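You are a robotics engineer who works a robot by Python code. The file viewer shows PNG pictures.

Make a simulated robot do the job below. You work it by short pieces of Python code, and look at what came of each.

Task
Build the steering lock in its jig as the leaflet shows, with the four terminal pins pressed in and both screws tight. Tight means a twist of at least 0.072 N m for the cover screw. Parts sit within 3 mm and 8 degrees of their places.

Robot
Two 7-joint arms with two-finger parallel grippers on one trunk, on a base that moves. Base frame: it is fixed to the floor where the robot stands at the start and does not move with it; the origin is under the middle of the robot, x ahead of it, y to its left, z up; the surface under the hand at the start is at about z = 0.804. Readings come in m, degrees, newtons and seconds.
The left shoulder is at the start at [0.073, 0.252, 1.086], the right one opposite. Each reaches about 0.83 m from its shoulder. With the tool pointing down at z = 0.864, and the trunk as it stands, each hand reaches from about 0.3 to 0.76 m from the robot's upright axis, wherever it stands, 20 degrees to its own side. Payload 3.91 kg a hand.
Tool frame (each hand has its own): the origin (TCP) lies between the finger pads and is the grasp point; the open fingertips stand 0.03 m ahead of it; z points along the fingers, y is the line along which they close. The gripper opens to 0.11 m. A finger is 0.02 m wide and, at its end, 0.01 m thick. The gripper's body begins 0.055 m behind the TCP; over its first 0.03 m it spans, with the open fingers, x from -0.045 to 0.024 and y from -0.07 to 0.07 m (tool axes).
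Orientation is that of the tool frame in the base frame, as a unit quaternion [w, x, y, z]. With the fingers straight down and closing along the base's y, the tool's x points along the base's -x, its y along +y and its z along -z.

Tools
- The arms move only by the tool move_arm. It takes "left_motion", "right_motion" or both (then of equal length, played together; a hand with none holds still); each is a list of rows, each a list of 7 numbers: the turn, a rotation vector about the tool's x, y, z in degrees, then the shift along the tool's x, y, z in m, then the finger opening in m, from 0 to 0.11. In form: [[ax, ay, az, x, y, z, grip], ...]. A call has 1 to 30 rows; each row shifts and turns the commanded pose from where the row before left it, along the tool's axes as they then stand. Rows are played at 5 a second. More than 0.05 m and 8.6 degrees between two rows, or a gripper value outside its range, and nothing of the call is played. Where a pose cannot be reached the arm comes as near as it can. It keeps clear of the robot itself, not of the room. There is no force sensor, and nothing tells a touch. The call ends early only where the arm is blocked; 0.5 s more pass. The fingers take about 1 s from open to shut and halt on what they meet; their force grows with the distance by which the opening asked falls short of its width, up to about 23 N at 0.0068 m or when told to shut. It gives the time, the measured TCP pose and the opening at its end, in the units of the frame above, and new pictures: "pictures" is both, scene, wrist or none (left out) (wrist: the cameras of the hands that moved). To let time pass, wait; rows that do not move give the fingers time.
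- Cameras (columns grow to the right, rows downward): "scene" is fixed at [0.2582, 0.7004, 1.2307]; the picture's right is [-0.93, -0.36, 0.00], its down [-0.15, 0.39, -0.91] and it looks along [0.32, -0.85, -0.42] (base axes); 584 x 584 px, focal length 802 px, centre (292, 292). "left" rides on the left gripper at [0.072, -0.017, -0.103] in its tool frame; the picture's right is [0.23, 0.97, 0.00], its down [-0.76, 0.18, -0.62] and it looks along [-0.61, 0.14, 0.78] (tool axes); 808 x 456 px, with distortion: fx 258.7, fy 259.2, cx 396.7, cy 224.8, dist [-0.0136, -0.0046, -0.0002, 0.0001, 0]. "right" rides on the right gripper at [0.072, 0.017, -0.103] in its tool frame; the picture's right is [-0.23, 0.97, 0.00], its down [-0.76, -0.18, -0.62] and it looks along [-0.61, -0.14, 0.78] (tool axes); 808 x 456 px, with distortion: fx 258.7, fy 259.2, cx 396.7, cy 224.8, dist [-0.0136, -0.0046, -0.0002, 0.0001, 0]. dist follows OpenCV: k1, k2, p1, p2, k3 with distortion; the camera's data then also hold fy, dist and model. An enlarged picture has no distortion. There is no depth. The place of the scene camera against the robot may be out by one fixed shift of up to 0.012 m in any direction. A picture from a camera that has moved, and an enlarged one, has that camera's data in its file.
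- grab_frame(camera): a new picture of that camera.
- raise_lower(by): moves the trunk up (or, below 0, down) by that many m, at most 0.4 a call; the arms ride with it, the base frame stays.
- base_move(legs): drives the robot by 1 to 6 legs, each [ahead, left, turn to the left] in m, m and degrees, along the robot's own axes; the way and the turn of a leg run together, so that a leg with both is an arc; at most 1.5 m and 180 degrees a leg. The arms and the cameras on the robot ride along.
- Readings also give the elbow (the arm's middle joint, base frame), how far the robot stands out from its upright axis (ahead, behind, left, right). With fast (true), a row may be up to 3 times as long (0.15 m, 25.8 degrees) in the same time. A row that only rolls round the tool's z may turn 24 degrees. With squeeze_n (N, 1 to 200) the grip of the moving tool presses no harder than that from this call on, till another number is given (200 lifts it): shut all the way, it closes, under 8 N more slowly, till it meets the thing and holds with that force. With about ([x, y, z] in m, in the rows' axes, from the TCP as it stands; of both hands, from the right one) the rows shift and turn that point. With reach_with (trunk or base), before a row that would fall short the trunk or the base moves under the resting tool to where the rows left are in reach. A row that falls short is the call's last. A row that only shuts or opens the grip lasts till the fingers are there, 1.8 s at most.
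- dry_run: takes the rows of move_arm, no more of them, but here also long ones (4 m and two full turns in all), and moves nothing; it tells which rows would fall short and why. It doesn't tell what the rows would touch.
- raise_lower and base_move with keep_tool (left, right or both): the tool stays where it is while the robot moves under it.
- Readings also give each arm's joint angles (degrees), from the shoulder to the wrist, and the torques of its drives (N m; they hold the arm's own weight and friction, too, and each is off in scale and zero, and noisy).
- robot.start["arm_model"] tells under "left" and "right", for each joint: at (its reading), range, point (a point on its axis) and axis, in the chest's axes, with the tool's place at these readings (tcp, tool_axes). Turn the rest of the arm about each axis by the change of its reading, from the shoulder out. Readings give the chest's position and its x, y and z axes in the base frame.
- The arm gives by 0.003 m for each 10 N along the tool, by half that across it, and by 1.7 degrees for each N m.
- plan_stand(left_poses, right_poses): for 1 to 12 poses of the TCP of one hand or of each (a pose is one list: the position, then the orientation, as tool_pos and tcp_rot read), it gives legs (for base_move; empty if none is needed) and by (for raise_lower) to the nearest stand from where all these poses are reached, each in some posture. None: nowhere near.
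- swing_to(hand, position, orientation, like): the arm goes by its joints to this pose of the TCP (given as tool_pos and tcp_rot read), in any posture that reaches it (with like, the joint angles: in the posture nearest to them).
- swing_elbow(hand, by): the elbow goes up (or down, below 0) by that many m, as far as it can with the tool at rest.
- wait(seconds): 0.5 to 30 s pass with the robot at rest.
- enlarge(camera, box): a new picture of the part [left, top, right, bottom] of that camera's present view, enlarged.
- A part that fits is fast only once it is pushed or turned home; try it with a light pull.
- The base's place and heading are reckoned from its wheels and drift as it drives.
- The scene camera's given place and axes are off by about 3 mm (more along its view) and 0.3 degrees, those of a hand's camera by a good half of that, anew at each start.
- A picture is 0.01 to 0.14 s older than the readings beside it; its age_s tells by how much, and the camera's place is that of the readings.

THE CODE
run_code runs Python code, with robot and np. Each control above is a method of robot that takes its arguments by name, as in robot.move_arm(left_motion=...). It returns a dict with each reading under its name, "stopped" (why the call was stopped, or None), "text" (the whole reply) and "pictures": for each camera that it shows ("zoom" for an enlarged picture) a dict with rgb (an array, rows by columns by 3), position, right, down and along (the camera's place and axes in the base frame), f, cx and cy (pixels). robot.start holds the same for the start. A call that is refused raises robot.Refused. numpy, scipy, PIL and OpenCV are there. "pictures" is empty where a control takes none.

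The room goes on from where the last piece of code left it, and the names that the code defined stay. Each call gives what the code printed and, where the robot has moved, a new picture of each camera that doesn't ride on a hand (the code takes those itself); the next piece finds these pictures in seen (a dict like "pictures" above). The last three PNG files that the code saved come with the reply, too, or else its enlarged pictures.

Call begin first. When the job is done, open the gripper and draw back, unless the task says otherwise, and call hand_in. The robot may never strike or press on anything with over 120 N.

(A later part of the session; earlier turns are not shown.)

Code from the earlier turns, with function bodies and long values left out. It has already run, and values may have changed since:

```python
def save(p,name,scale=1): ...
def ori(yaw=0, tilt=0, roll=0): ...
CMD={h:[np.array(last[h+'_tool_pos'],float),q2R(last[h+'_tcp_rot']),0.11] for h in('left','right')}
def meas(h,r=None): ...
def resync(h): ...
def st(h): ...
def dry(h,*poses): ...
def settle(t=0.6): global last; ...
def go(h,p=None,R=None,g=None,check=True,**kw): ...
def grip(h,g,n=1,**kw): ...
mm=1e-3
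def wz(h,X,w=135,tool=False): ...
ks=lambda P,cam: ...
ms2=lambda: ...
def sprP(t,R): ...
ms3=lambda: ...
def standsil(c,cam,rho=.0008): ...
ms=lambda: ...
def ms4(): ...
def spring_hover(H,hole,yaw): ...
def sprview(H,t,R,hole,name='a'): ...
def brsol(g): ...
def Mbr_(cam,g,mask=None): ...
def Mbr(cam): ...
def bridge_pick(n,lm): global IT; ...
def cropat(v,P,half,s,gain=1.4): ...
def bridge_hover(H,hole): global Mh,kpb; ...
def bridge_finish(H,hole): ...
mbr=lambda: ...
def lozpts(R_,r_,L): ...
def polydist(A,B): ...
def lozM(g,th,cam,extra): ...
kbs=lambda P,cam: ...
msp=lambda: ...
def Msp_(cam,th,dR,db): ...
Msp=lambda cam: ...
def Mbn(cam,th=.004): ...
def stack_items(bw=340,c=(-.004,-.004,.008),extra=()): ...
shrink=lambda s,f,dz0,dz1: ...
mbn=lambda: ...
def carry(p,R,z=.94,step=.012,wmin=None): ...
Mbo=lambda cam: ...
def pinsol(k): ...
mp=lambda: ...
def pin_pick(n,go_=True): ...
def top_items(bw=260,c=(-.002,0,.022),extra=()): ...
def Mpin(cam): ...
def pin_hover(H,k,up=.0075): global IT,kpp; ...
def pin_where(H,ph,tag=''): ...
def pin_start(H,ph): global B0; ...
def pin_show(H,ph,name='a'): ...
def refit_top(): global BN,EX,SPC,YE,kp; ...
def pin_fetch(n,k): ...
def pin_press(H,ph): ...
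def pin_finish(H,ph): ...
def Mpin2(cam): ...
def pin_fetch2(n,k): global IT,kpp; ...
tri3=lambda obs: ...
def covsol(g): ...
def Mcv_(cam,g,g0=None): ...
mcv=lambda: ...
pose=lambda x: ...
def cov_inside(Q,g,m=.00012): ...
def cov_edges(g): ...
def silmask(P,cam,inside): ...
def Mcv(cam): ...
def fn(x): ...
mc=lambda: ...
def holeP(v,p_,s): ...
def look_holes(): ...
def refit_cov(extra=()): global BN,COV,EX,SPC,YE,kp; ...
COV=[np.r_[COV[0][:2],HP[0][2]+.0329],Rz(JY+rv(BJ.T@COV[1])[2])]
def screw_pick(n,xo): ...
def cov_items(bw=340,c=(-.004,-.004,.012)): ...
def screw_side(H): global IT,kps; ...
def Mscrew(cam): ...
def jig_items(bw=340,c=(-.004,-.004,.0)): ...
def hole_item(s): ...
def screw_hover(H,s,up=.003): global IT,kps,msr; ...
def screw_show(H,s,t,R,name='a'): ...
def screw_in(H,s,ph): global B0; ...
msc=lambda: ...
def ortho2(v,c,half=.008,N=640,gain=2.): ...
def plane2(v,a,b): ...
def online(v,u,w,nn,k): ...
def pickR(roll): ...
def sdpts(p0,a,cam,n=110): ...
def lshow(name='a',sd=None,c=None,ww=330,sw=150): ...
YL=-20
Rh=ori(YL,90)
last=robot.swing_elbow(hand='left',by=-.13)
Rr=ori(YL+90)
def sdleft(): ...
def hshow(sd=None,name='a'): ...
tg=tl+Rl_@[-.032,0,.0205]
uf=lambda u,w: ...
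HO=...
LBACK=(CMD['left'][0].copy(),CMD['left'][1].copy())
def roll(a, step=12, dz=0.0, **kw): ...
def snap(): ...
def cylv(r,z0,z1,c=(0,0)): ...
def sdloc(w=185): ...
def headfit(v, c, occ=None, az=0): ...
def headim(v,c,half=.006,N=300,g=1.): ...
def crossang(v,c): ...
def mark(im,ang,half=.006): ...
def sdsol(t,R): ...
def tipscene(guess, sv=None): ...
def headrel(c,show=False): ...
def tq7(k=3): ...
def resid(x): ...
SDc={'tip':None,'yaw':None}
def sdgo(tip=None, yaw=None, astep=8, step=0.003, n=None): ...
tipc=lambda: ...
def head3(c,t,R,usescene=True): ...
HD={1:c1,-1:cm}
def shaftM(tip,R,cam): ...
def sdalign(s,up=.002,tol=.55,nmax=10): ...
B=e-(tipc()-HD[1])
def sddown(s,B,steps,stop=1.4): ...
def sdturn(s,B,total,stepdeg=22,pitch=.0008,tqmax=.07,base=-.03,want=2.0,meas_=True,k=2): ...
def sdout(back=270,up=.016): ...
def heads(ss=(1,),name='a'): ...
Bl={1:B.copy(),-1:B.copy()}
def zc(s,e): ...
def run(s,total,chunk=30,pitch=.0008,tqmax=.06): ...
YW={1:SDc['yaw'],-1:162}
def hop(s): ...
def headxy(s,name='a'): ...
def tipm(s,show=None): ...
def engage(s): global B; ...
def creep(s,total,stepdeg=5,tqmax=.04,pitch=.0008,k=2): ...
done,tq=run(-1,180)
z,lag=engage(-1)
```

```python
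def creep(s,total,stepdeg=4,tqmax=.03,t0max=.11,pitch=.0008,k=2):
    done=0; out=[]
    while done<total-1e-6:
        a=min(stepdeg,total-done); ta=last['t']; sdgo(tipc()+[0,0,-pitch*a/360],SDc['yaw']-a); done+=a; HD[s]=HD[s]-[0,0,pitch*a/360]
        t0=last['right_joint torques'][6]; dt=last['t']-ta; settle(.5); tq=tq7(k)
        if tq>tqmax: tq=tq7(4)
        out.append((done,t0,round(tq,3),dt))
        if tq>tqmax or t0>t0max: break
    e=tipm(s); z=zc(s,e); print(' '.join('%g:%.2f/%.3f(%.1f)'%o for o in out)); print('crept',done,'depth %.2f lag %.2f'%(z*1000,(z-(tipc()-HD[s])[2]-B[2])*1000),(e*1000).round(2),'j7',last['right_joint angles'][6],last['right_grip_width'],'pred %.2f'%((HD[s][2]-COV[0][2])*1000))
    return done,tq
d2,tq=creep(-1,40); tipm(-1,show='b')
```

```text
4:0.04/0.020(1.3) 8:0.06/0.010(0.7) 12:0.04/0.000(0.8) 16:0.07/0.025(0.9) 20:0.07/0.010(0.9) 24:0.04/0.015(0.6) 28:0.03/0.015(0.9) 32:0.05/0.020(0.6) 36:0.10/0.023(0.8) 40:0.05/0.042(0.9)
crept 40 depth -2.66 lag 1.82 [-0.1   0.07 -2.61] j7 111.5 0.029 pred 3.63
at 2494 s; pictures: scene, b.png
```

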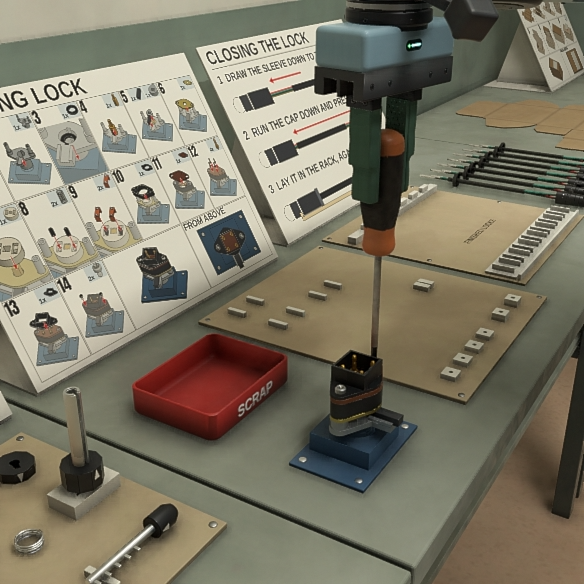

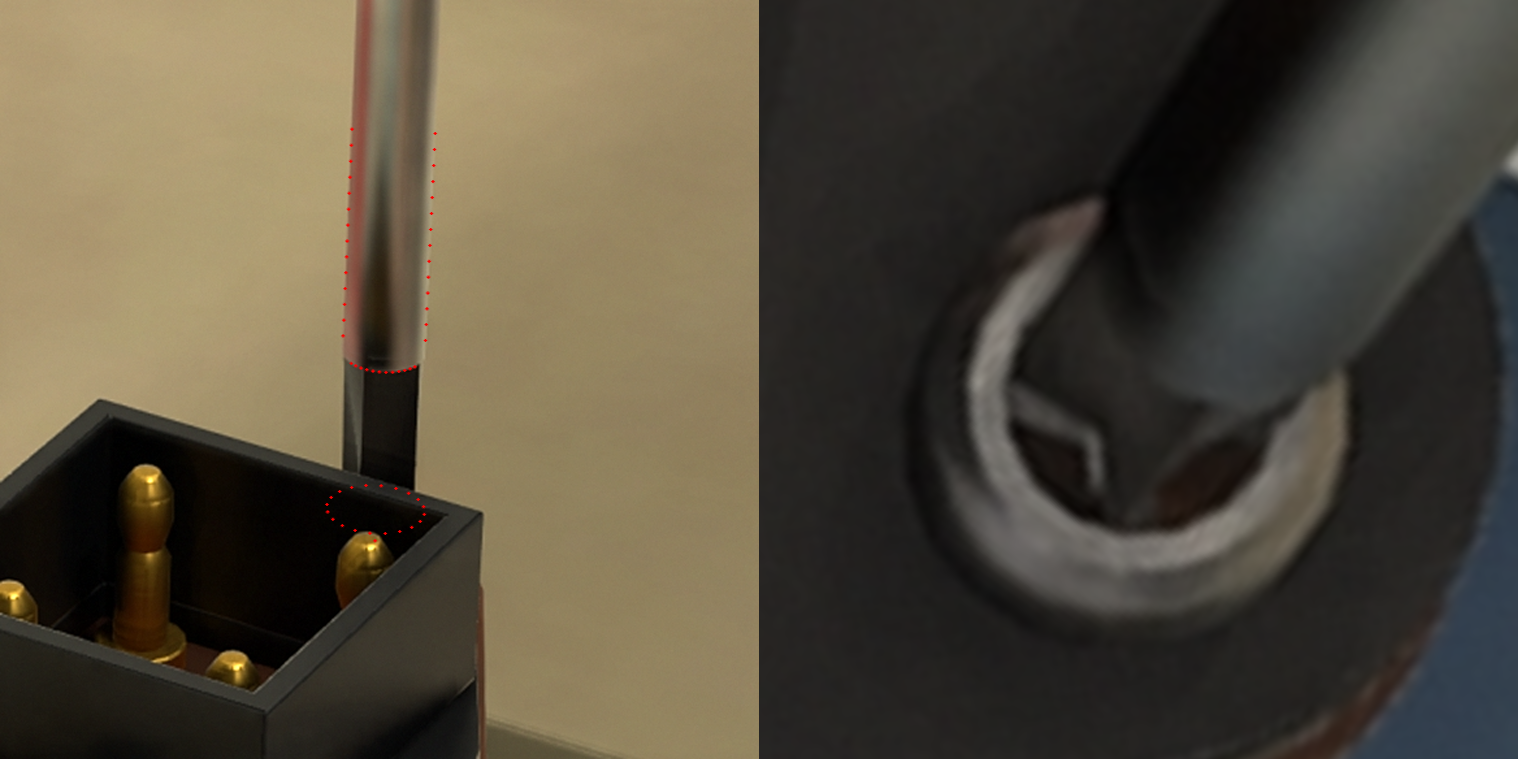

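```python
d2,tq=creep(-1,44,tqmax=.095,t0max=.2,k=3); tipm(-1,show='b'); print(last['right_joint torques'],last['right_joint angles'])
```

```text
4:0.10/0.033(0.5) 8:0.05/0.050(0.8) 12:0.08/0.043(0.7) 16:0.09/0.057(0.7) 20:0.11/0.067(0.6) 24:0.11/0.073(0.8) 28:0.13/0.057(0.8) 32:0.02/0.047(1.1) 36:0.12/0.073(0.8) 40:0.14/0.083(0.7) 44:0.14/0.077(0.4)
crept 44 depth -3.06 lag 1.41 [-0.73  0.18 -2.86] j7 155.5 0.029 pred 3.53
[19.52, 0.67, 7.29, 0.07, -0.35, 0.11, 0.07] [110.1, -2.8, -79.8, 86.5, 88.9, -100.2, 155.5]
at 2524 s; pictures: scene, b.png
```

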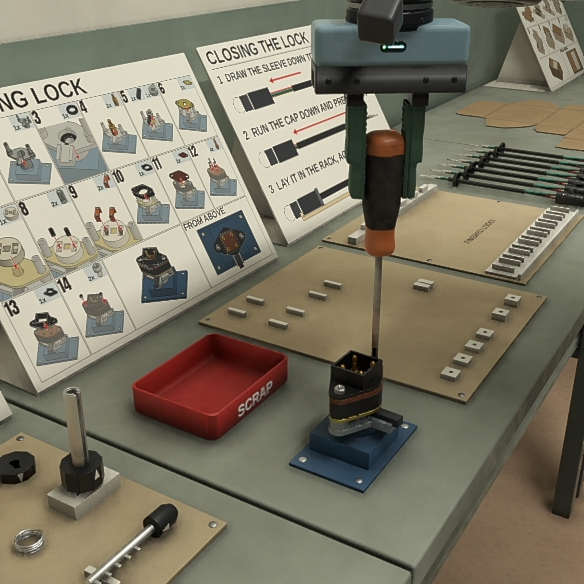

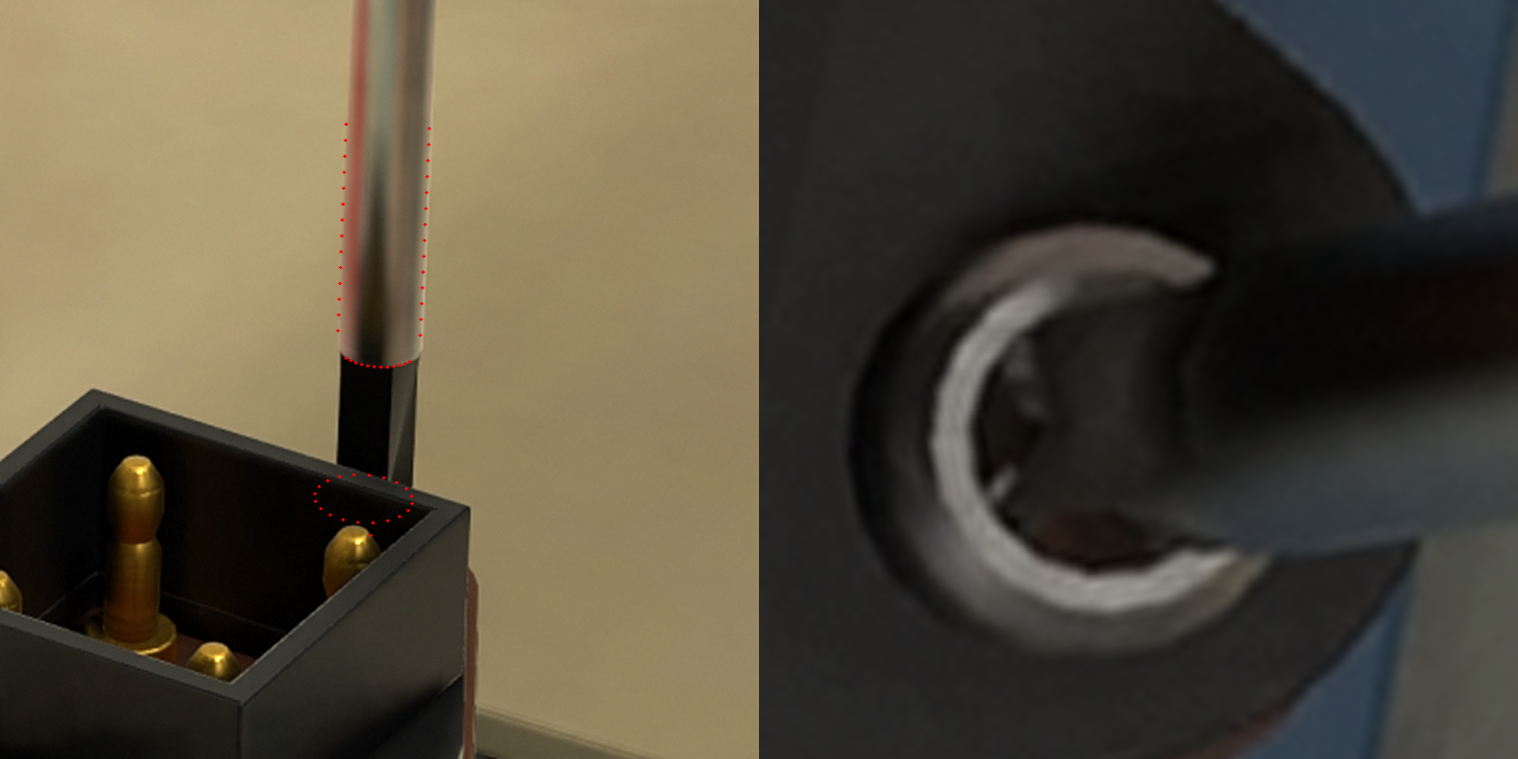

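```python
d2,tq=creep(-1,8,tqmax=.11,t0max=.2,k=5)
YEND={-1:SDc['yaw']}
sdgo(yaw=SDc['yaw']+4); settle(.5); print('eased',tq7(3))
sdgo(tipc()+[0,0,.007],step=.0025); sdgo(tipc()+[0,0,.015],step=.005); settle(.5); print('free',tq7(5))
sdgo(yaw=YEND[-1]+4+270); settle(.6); HD[-1]=headxy(-1,'a')
Bl[1]=Bl[-1]+[-.001,0,-.0005]
z=COV[0][2]+.028
sdgo(np.r_[tipc()[:2],z-Bl[-1][2]],step=.005); sdgo(np.r_[(HD[1]-Bl[1])[:2],z-Bl[1][2]],YW[1],step=.008); settle(.5)
sdgo(HD[1]+[0,0,.018]-Bl[1],step=.005); settle(.5)
hh=heads((1,),name='b')
```

```text
4:0.16/0.076(0.7) 8:0.07/0.096(1.1)
crept 8 depth -3.01 lag 1.46 [-0.85  0.05 -2.87] j7 164.1 0.029 pred 3.52
eased 0.0
free -0.01
-1 locq 0.85 q 1.00 head [ -1.22 -27.79  53.35] predicted above cover 3.52
fit n 106 med 0.39 inl 0.86
1 locq 0.87 head [ 1.52 29.57 54.22] above cover 4.39 cross [-35.2  30.9] yaw+6 mod 90: 44
at 2554 s; pictures: scene, a.png, b.png
```

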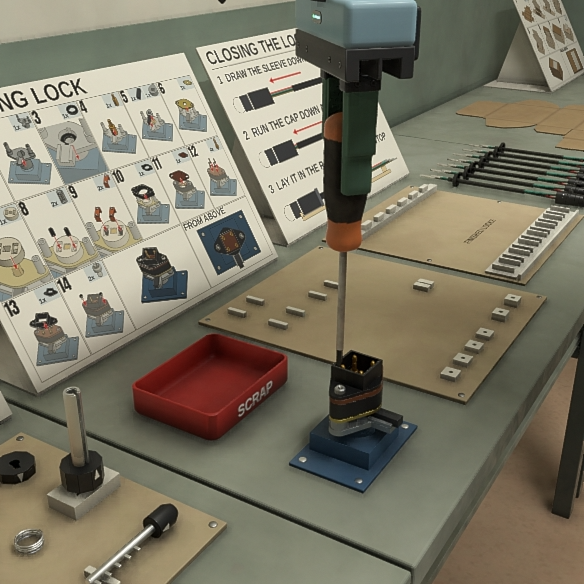

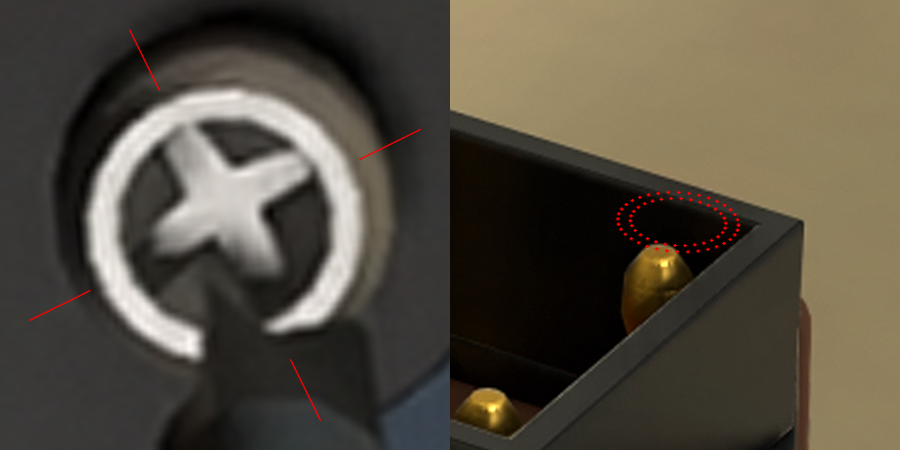

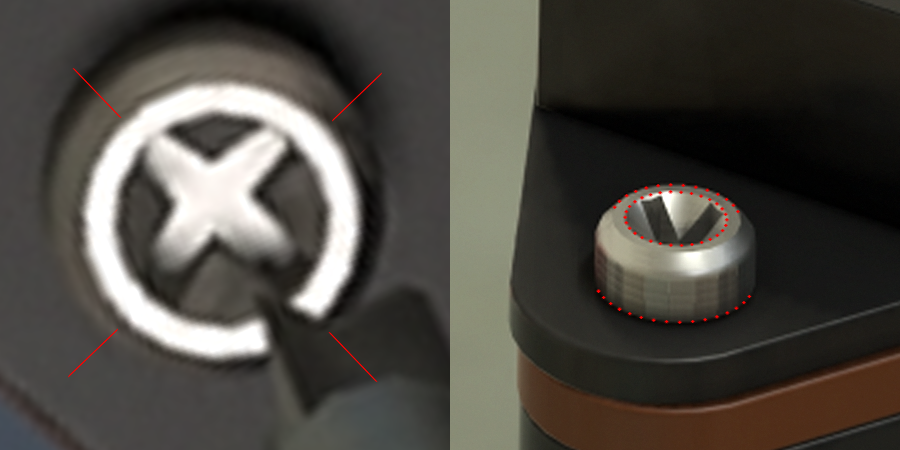

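```python
HD.update(hh)
z,lag=engage(1); assert z<-.0026
done,tq=run(1,184); assert done==184
sdout(184,.022); hh=heads((1,),name='a'); HD.update(hh)
z,lag=engage(1); assert z<-.0026
d2,tq=creep(1,150,stepdeg=5,tqmax=.06,t0max=.16,k=3); tipm(1,show='b')
```

```text
tip-head [ 1.31 -1.09  5.38] [0.85, 0.9] cmd-head [-2.79 -2.35 -3.45]
  tip-head [0.37 0.12 1.14] [0.84, 0.88] cmd-head [-4.09 -1.26 -6.84]
  depth -2.65 lag 0.85 [-0.05 -0.49 -2.93] [0.84 0.75] [20.72, 0.06, 8.2, 0.24, -0.05, 0.38, -0.01]
  depth -3.15 lag 1.50 [-0.07 -0.44 -3.39] [0.87 0.78] [19.56, 0.86, 7.56, 0.32, -0.04, 0.31, -0.01]
turned 184 tq [-0.04 -0.01  0.    0.03 -0.03  0.03  0.03] rest -0.003 depth -2.95 lag 1.70 [ 0.08  0.66 -2.58] j7 50.7 0.029
fit n 88 med 0.39 inl 0.9
1 locq 0.87 head [ 1.62 29.6  53.85] above cover 4.02 cross [-37.1  28.2] yaw+6 mod 90: 44
  tip-head [0.42 0.53 5.37] [0.85, 0.88] cmd-head [-4.46 -1.38 -3.98]
  tip-head [ 0.21 -0.5   2.36] [0.89, 0.8] cmd-head [-4.88 -1.91 -7.34]
  depth -3.08 lag 0.42 [-0.09 -0.52 -3.37] [0.89 0.7 ] [19.65, 0.48, 7.56, 0.14, -0.13, 0.06, -0.01]
  depth -3.11 lag 1.59 [-0.09 -0.5  -3.39] [0.91 0.72] [18.97, 0.89, 6.8, 0.3, -0.1, 0.08, 0.02]
5:0.04/-0.010(0.6) 10:0.05/0.007(0.8) 15:0.05/0.000(0.7) 20:0.06/0.007(1.0) 25:0.04/-0.007(0.7) 30:0.08/0.000(0.6) 35:0.06/0.010(0.9) 40:0.06/0.013(0.7) 45:0.06/0.020(0.9) 50:0.06/0.030(0.7) 55:0.06/0.023(0.8) 60:0.08/0.033(0.6) 65:0.06/0.043(0.6) 70:0.08/0.040(0.6) 75:0.09/0.047(1.0) 80:0.10/0.057(0.8) 85:0.12/0.052(0.8) 90:0.12/0.055(0.7) 95:-0.03/0.050(0.7) 100:0.13/0.065(0.8)
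crept 100 depth -2.90 lag 1.80 [-0.24  1.61 -1.9 ] j7 -33.3 0.029 pred 3.79
at 2645 s; pictures: scene, a.png, b.png
```

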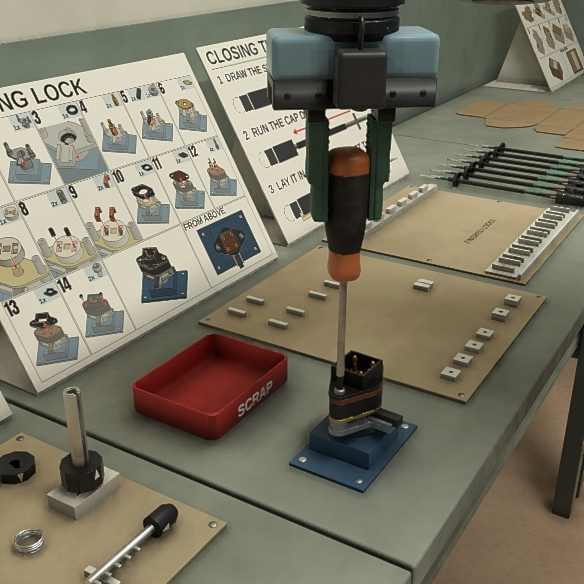

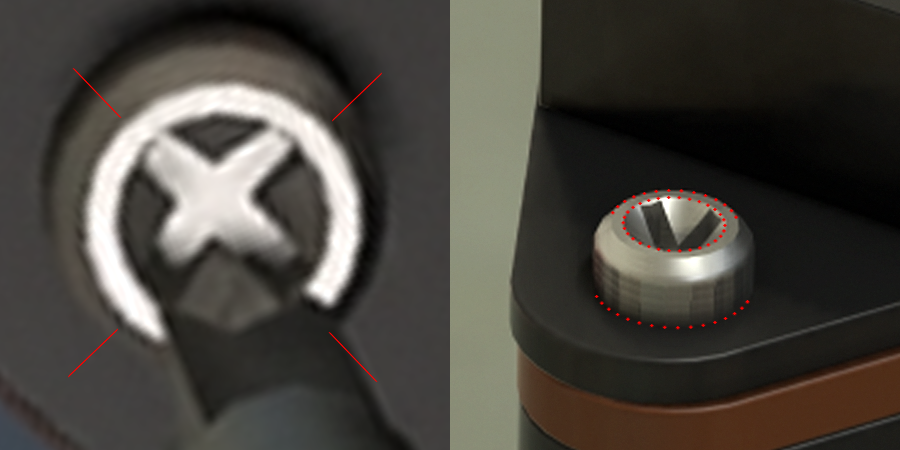

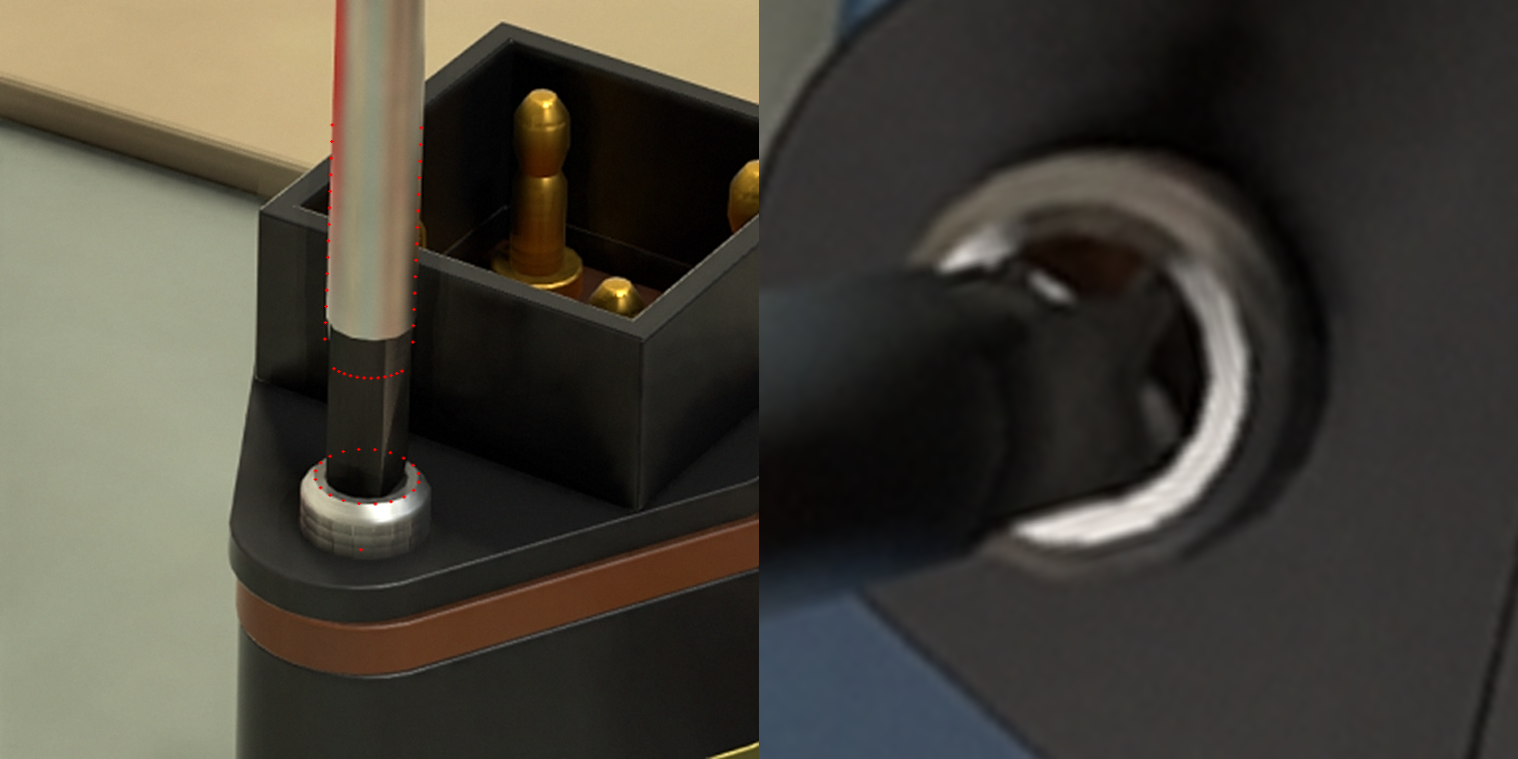

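```python
d2,tq=creep(1,36,stepdeg=4,tqmax=.09,t0max=.2,k=4)
```

```text
4:0.13/0.082(0.7) 8:0.11/0.073(0.8) 12:0.11/0.075(0.5) 16:0.20/0.090(0.7) 20:0.16/0.095(0.7)
crept 20 depth -6.64 lag -1.94 [-1.08  3.09 -4.62] j7 -13.4 0.029 pred 3.75
at 2671 s; pictures: scene, 5695_zoom.png, 5696_zoom.png
```

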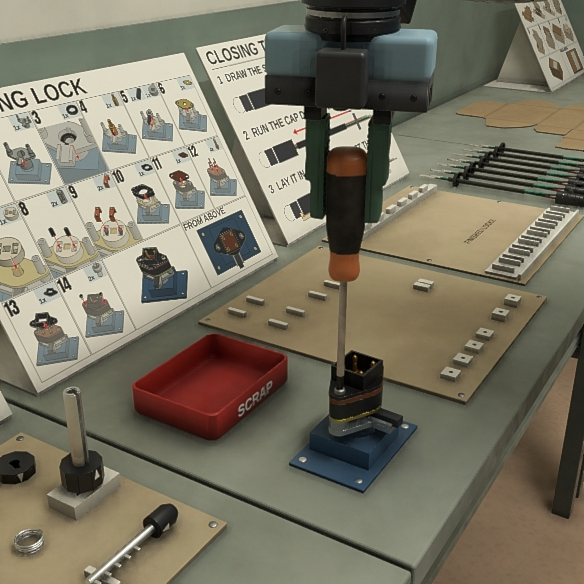

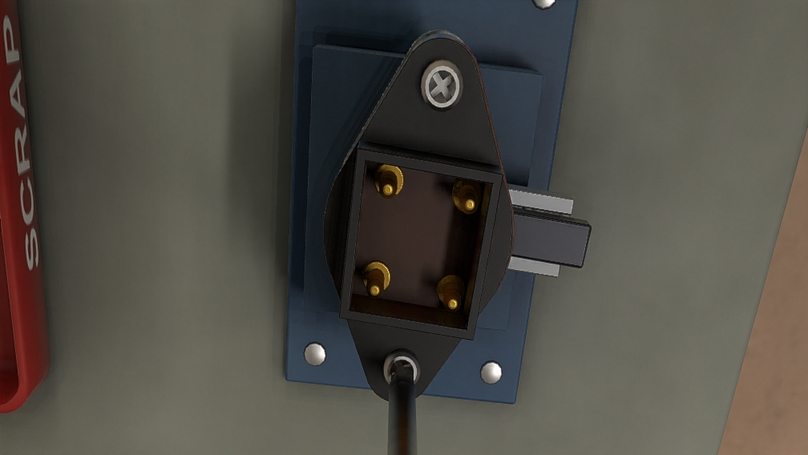

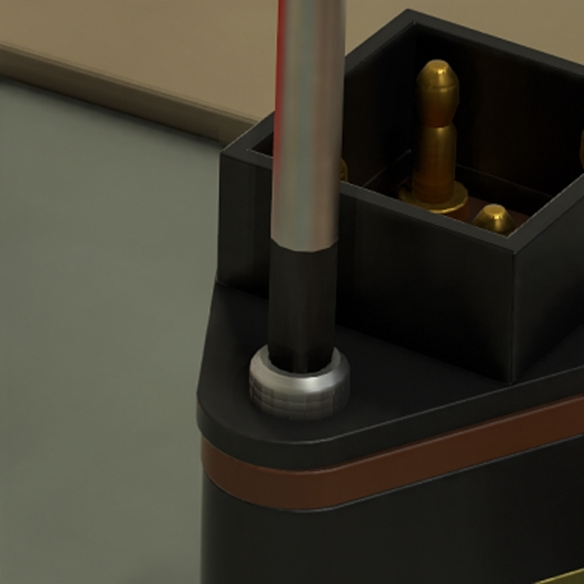

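```python
YEND[1]=SDc['yaw']
sdgo(yaw=SDc['yaw']+4); settle(.5); print('eased',tq7(3))
sdgo(tipc()+[0,0,.007],step=.0025); sdgo(tipc()+[0,0,.015],step=.005); settle(.5); print('free',tq7(5))
sdgo(yaw=YEND[1]+4+90); settle(.6); hh=heads((1,),name='a'); HD.update(hh)
Bl[-1]=Bl[1]+[.0005,0,0]; YW[-1]=YEND[-1]+274; print(YEND,YW)
z=COV[0][2]+.028
sdgo(np.r_[tipc()[:2],z-Bl[1][2]],step=.005); sdgo(np.r_[(HD[-1]-Bl[-1])[:2],z-Bl[-1][2]],YW[-1],step=.008); settle(.5)
sdgo(HD[-1]+[0,0,.018]-Bl[-1],step=.005); settle(.5)
HD[-1]=np.r_[HD[-1][:2],COV[0][2]+.00378]; HD[-1]=headxy(-1,'b')
z,lag=engage(-1); assert z<-.0025
d2,tq=creep(-1,10,stepdeg=2,tqmax=.075,t0max=.2,k=4)
```

```text
eased -0.016666666666666666
free -0.008
fit n 101 med 0.23 inl 0.76
1 locq 0.85 head [ 1.76 29.64 53.66] above cover 3.83 cross [25.7 42.7] yaw+6 mod 90: 18
{-1: -74, 1: 98} {1: 218, -1: 200}
-1 locq 0.79 q 1.00 head [ -1.15 -28.08  53.61] predicted above cover 3.78
  tip-head [-1.4   0.34  4.25] [0.81, 0.6] cmd-head [-5.59 -1.41 -5.7 ]
  tip-head [-0.26  0.4   1.7 ] [0.78, 0.62] cmd-head [-4.19 -1.75 -7.95]
  depth -2.92 lag 0.58 [-0.29 -0.29 -3.03] [0.77 0.68] [20.61, 0.07, 8.99, -0.1, 0.02, 0.41, -0.01]
  depth -2.93 lag 1.77 [-0.27 -0.37 -3.1 ] [0.78 0.65] [19.33, 0.05, 8.0, -0.02, 0.07, 0.53, -0.03]
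2:0.03/-0.002(0.6) 4:0.10/0.072(0.5) 6:0.14/0.082(0.6)
crept 6 depth -2.87 lag 1.83 [-0.47 -0.11 -2.87] j7 -103.5 0.029 pred 3.77
at 2705 s; pictures: scene, a.png, b.png
```

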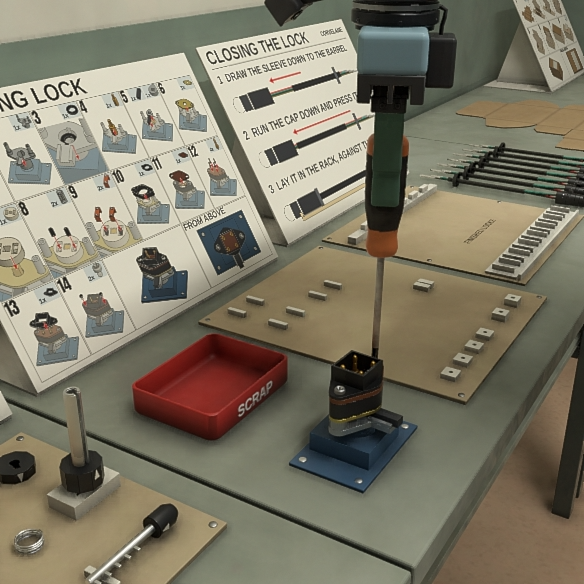

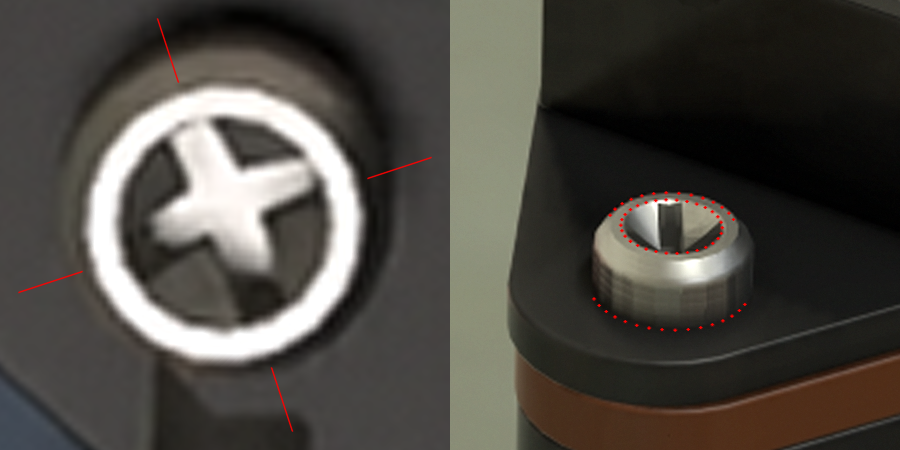

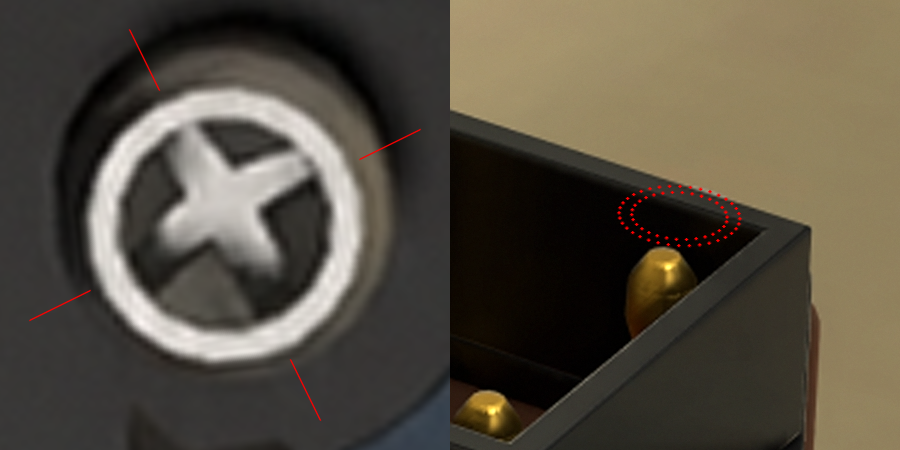

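```python
d2,tq=creep(-1,4,stepdeg=4,tqmax=.1,t0max=.2,k=5)
sdgo(yaw=SDc['yaw']+4); settle(.5); print('eased',tq7(3))
sdgo(tipc()+[0,0,.007],step=.0025); sdgo(tipc()+[0,0,.045],step=.008); settle(.6); st('right')
sdgo(yaw=YL+90); settle(.6); resync('right')
pr,Rr0=HO['mr']; print(pr,CMD['right'][0])
go('right',np.r_[pr[:2],1.115],Rr,step=.015); go('right',pr,step=.01); settle(.6); st('right')
print(HO['left'],HO['ml'],HO['ql'],LBACK)
```

```text
4:0.09/0.095(1.0)
crept 4 depth -2.89 lag 1.81 [-0.4  -0.15 -2.92] j7 -99.6 0.029 pred 3.76
eased 0.006666666666666667
right pos [0.4087 0.0974 1.1057] err mm [2.7 2.1 9.7] rot err [ 0.24 -0.09 -0.67] grip 0.029 J [117.2, -3.2, -79.5, 84.8, 95.7, -100.5, -104.3]
[ 0.56   -0.0186  1.0932] [0.4109 0.0982 1.1044]
right pos [ 0.5595 -0.0187  1.1164] err mm [-0.5 -0.1  1.4] rot err [ 0.07 -0.09 -0.2 ] grip 0.029 J [120.7, 6.6, -85.5, 64.2, 96.6, -99.2, -11.4]
right pos [ 0.5585 -0.0181  1.0948] err mm [-1.5  0.5  1.6] rot err [-0.03 -0.16 -0.36] grip 0.029 J [118.8, 7.3, -86.1, 66.0, 95.2, -97.6, -10.5]
right pos [ 0.5593 -0.019   1.0951] err mm [-0.7 -0.4  1.9] rot err [-0.03 -0.16 -0.36] grip 0.029 J [118.8, 7.3, -86.1, 66.0, 95.2, -97.6, -10.5]
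[array([ 0.5421, -0.0135,  1.06  ]), array([[-0.    ,  0.342 ,  0.9397],
       [ 0.    ,  0.9397, -0.342 ],
       [-1.    , -0.    , -0.    ]]), 0] (array([ 0.5399, -0.0122,  1.0595]), array([[-0.0009,  0.3425,  0.9395],
       [ 0.003 ,  0.9395, -0.3425],
       [-1.    ,  0.0025, -0.0019]])) [79.2, 23.6, -81.2, 114.9, -24.6, -67.2, 81.5] (array([0.4858, 0.007 , 1.06  ]), array([[-0.    ,  0.342 ,  0.9397],
       [ 0.    ,  0.9397, -0.342 ],
       [-1.    , -0.    , -0.    ]]))
at 2725 s; pictures: scene, 5768_zoom.png, 5769_zoom.png
```

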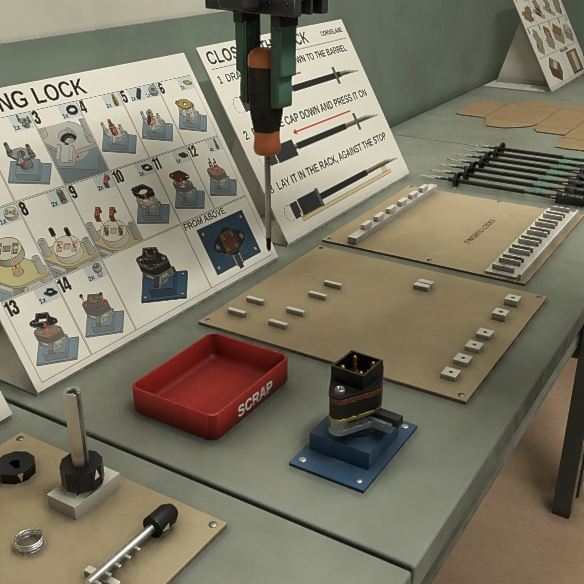

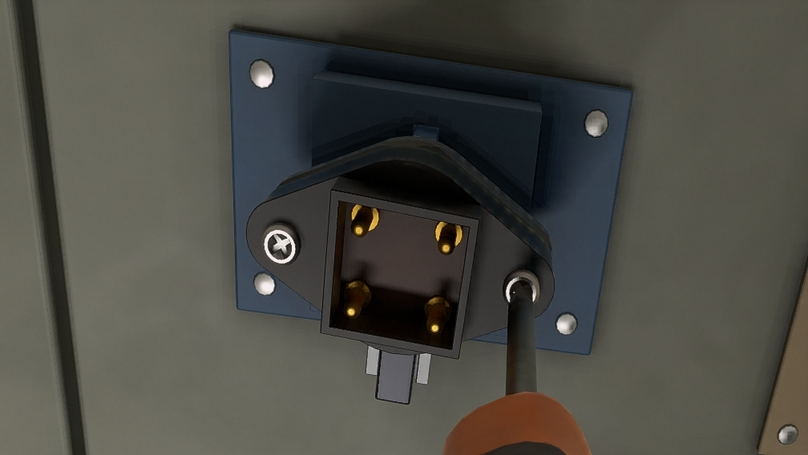

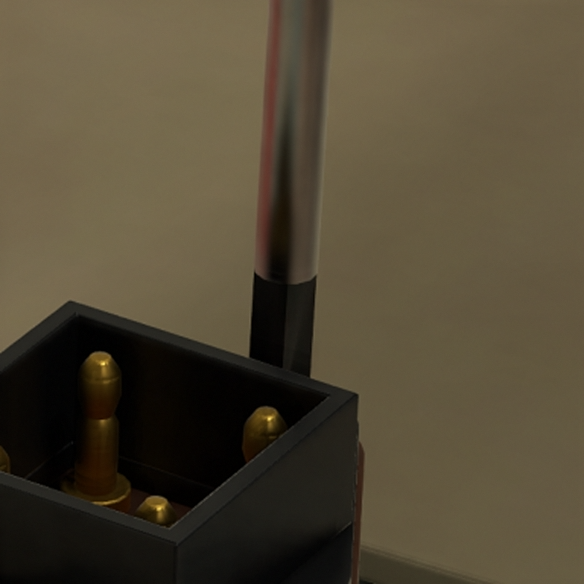

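```python
resync('left'); CMD['left'][2]=.05
W=[([.49,.28,1.17],ori(-10,75)),([.48,.12,1.08],Rh),(LBACK[0]+[0,0,.002],Rh)]
r=dry('left',*W)
if 'every row' in r['text']:
    for pp,RR in W:
        go('left',pp,RR,step=.02,astep=5); print(last['left_elbow']); assert last['left_elbow'][2]>.98
    if last['left_elbow'][2]>1.08:
        last=robot.swing_elbow(hand='left',by=float(1.035-last['left_elbow'][2])); print(last['left_elbow'])
    settle(.6)
    rel0=HO['mr'][0]-HO['ml'][0]
    tgt=meas('right')[0]-rel0; off=CMD['left'][0]-meas('left')[0]
    go('left',tgt+off-Rh[:,2]*.035,step=.01); settle(.5)
    print('rel',Rh.T@(meas('right')[0]-meas('left')[0]-rel0)*1000)
    sdr=lambda:(meas('right')[0]+meas('right')[1]@[.0003,.0001,.0811],meas('right')[1][:,2])
    hshow(sd=sdr(),name='a')
```

```text
8 every row is in reach
left pos [0.4908 0.2804 1.1642] err mm [ 0.8  0.4 -5.8] rot err [-0.12 -0.32 -0.05] grip 0.0501 J [96.0, 77.7, -69.3, 141.2, 25.4, -56.5, 72.0]
[0.1451, 0.571, 1.1788]
left pos [0.4817 0.1185 1.0767] err mm [ 1.7 -1.5 -3.3] rot err [-0.27 -0.12 -0.28] grip 0.0501 J [76.7, 50.0, -79.8, 137.5, -24.5, -64.3, 85.3]
[0.2476, 0.4885, 1.0641]
left pos [0.487  0.0063 1.0584] err mm [ 1.2 -0.7 -3.6] rot err [-0.19 -0.13 -0.2 ] grip 0.0501 J [77.1, 27.3, -83.4, 126.0, -27.4, -74.4, 80.5]
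[0.3076, 0.3745, 1.0219]
left pos [0.5049 0.0006 1.0617] err mm [ 0.4  0.2 -3.6] rot err [-0.25 -0.04 -0.27] grip 0.0501 J [78.6, 26.2, -83.0, 122.7, -25.8, -72.4, 81.4]
rel [ 0.4    -0.7069 36.6522]
at 2734 s; pictures: scene, a.png
```

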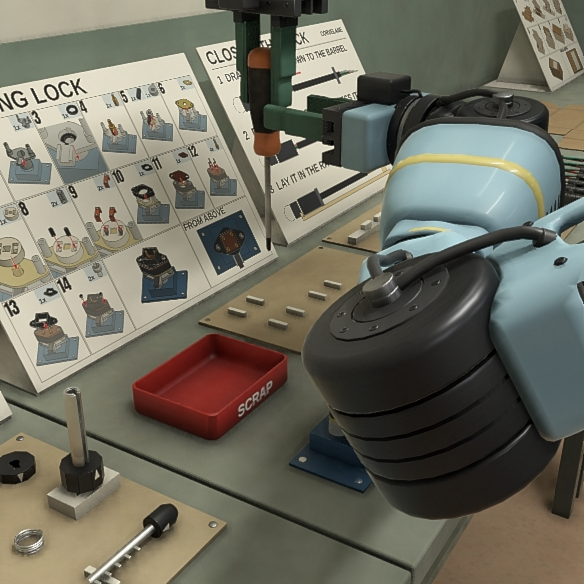

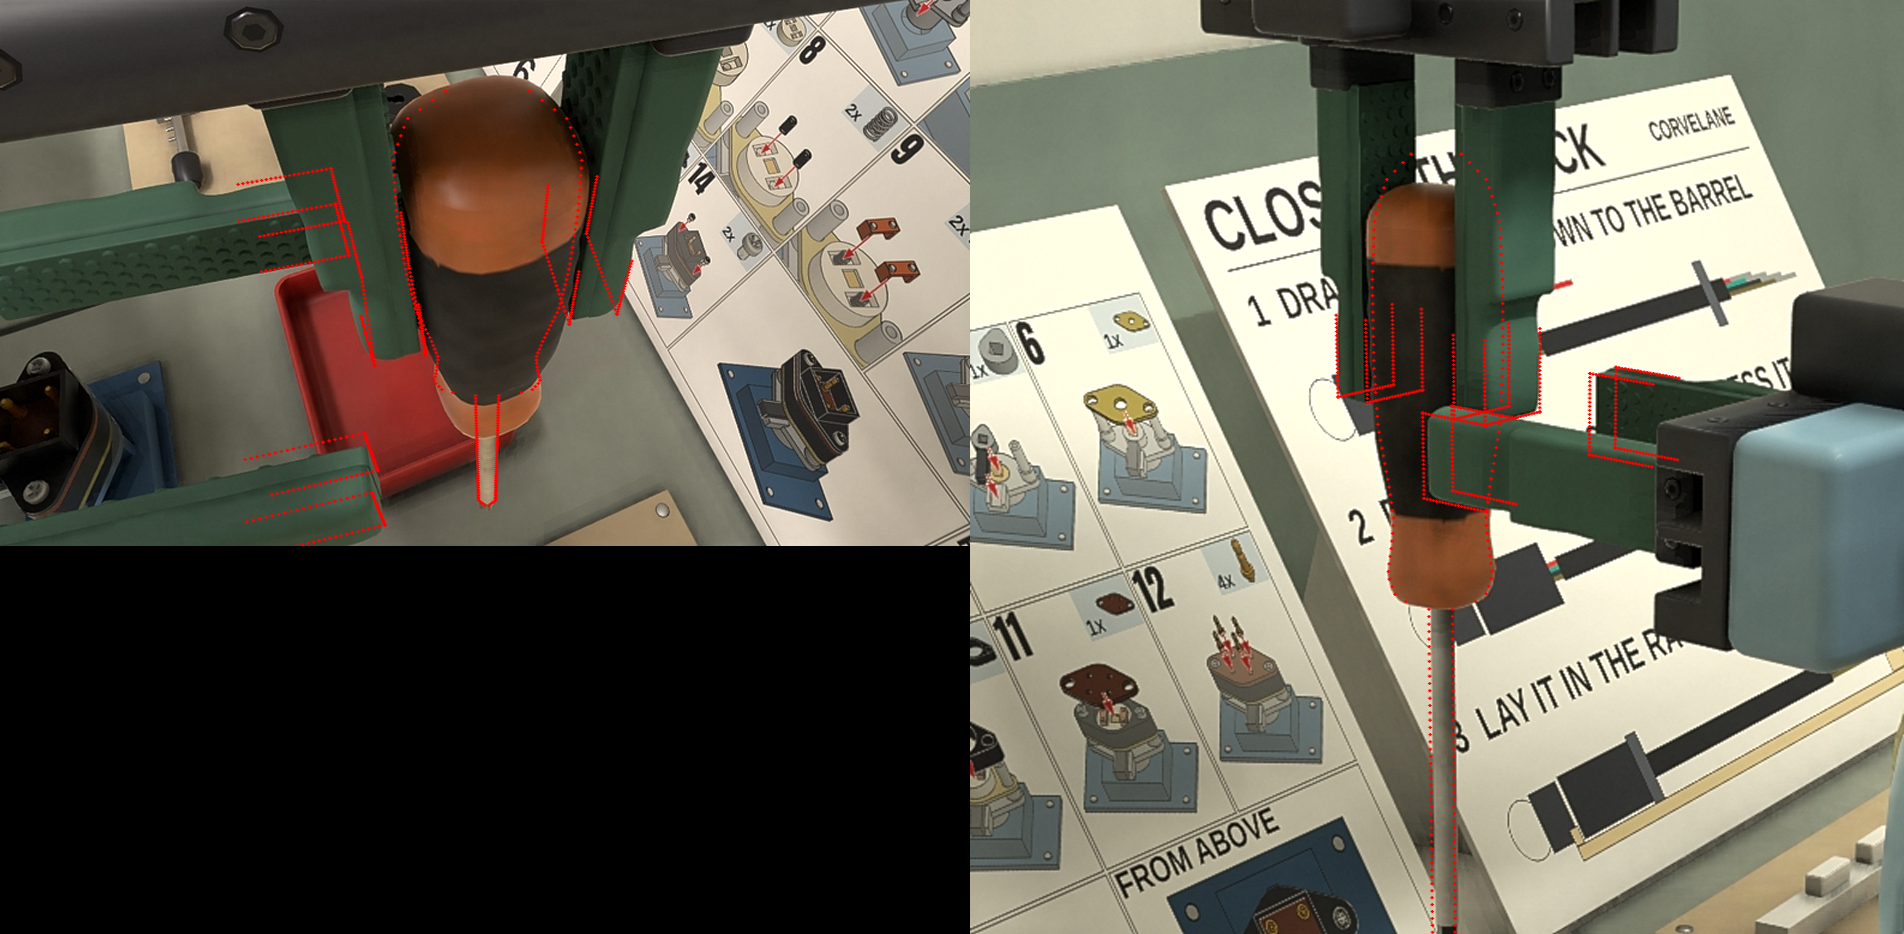

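```python
for i in range(4):
    d=meas('right')[0]-meas('left')[0]-rel0; print((Rh.T@d*1000).round(2))
    if np.linalg.norm(d)<.0012: break
    go('left',CMD['left'][0]+d,step=.008,v=False); settle(.5)
vl=wz('left',tg+[0,0,-.03],260); save(np.clip(vl['rgb'][::-1,::-1]*1.6,0,255).astype('u1'),'c'); hshow(sd=sdr(),name='b')
```

```text
[ 0.4  -0.71 36.65]
[0.9  1.28 0.6 ]
[ 0.   -1.12 -0.44]
[ 1.1   1.04 -0.06]
at 2739 s; pictures: scene, c.png, b.png
```

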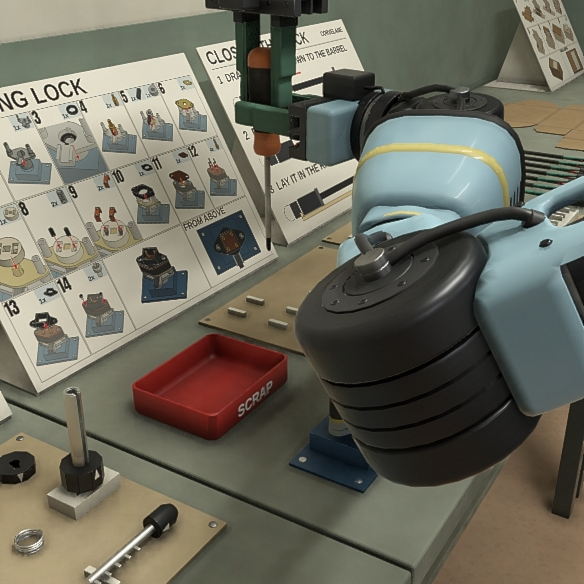

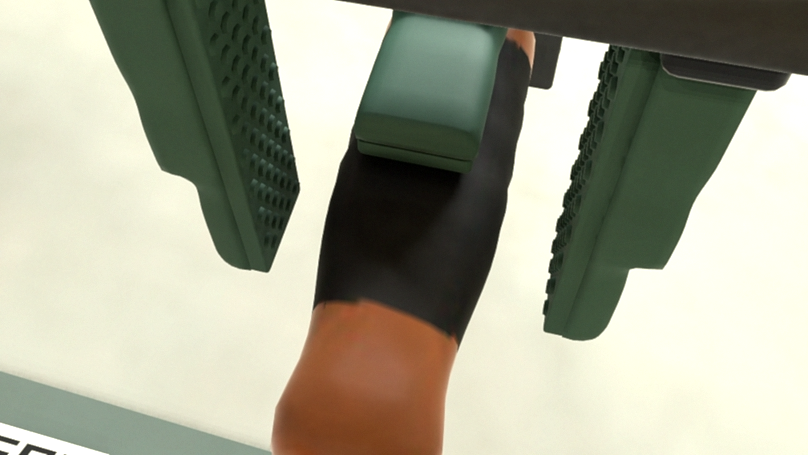

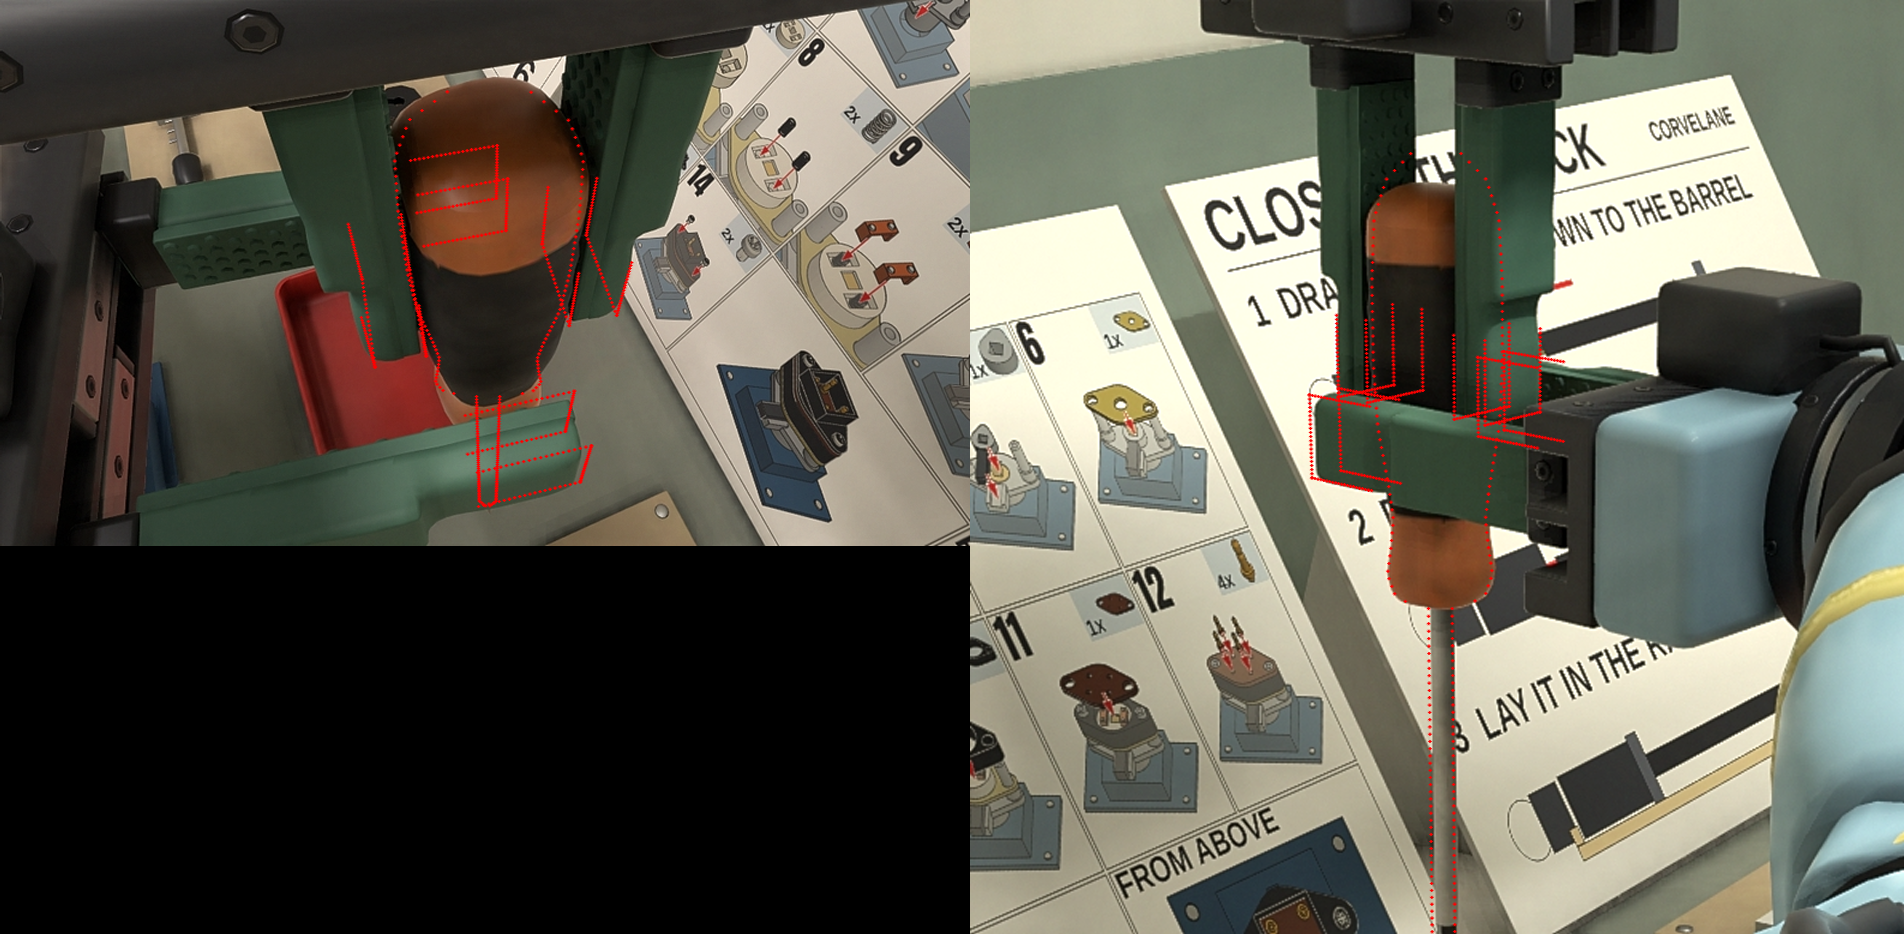

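```python
w=grip('left',0,squeeze_n=8); settle(.8); w=grip('left',0,squeeze_n=200); settle(.6); w=last['left_grip_width']; print(w)
assert .030<w<.036
relN=Rh.T@(meas('right')[0]-meas('left')[0]); print(relN*1000,Rh.T@rel0*1000)
grip('right',.055); settle(.8); print(last['left_grip_width'])
go('right',CMD['right'][0]+[0,0,.085],step=.01); settle(.5); print(last['left_grip_width'])
hshow(name='a')
go('right',[.53,-.15,1.18],step=.02); go('right',[.50,-.24,1.15],ori(20),step=.02,astep=6); settle(.5)
```

```text
grip 0.0331
grip 0.0326
0.0326
[-34.3     -0.0795  20.2483] [-33.7      0.8606  21.0768]
grip 0.0552
0.0326
right pos [ 0.5599 -0.0189  1.1792] err mm [-0.1 -0.3  1. ] rot err [ 0.07 -0.09  0.05] grip 0.0552 J [126.6, 4.1, -83.1, 57.5, 99.2, -104.9, -14.3]
0.0326
right pos [ 0.5303 -0.1517  1.1791] err mm [ 0.3 -1.7 -0.9] rot err [ 0.07 -0.09  0.05] grip 0.0552 J [129.1, 28.0, -87.0, 81.7, 104.7, -103.4, -14.0]
right pos [ 0.5001 -0.2392  1.1507] err mm [0.1 0.8 0.7] rot err [ 0.27 -0.19  0.04] grip 0.0552 J [128.3, 43.9, -88.9, 95.2, 104.0, -101.6, 32.9]
at 2752 s; pictures: scene, a.png
```

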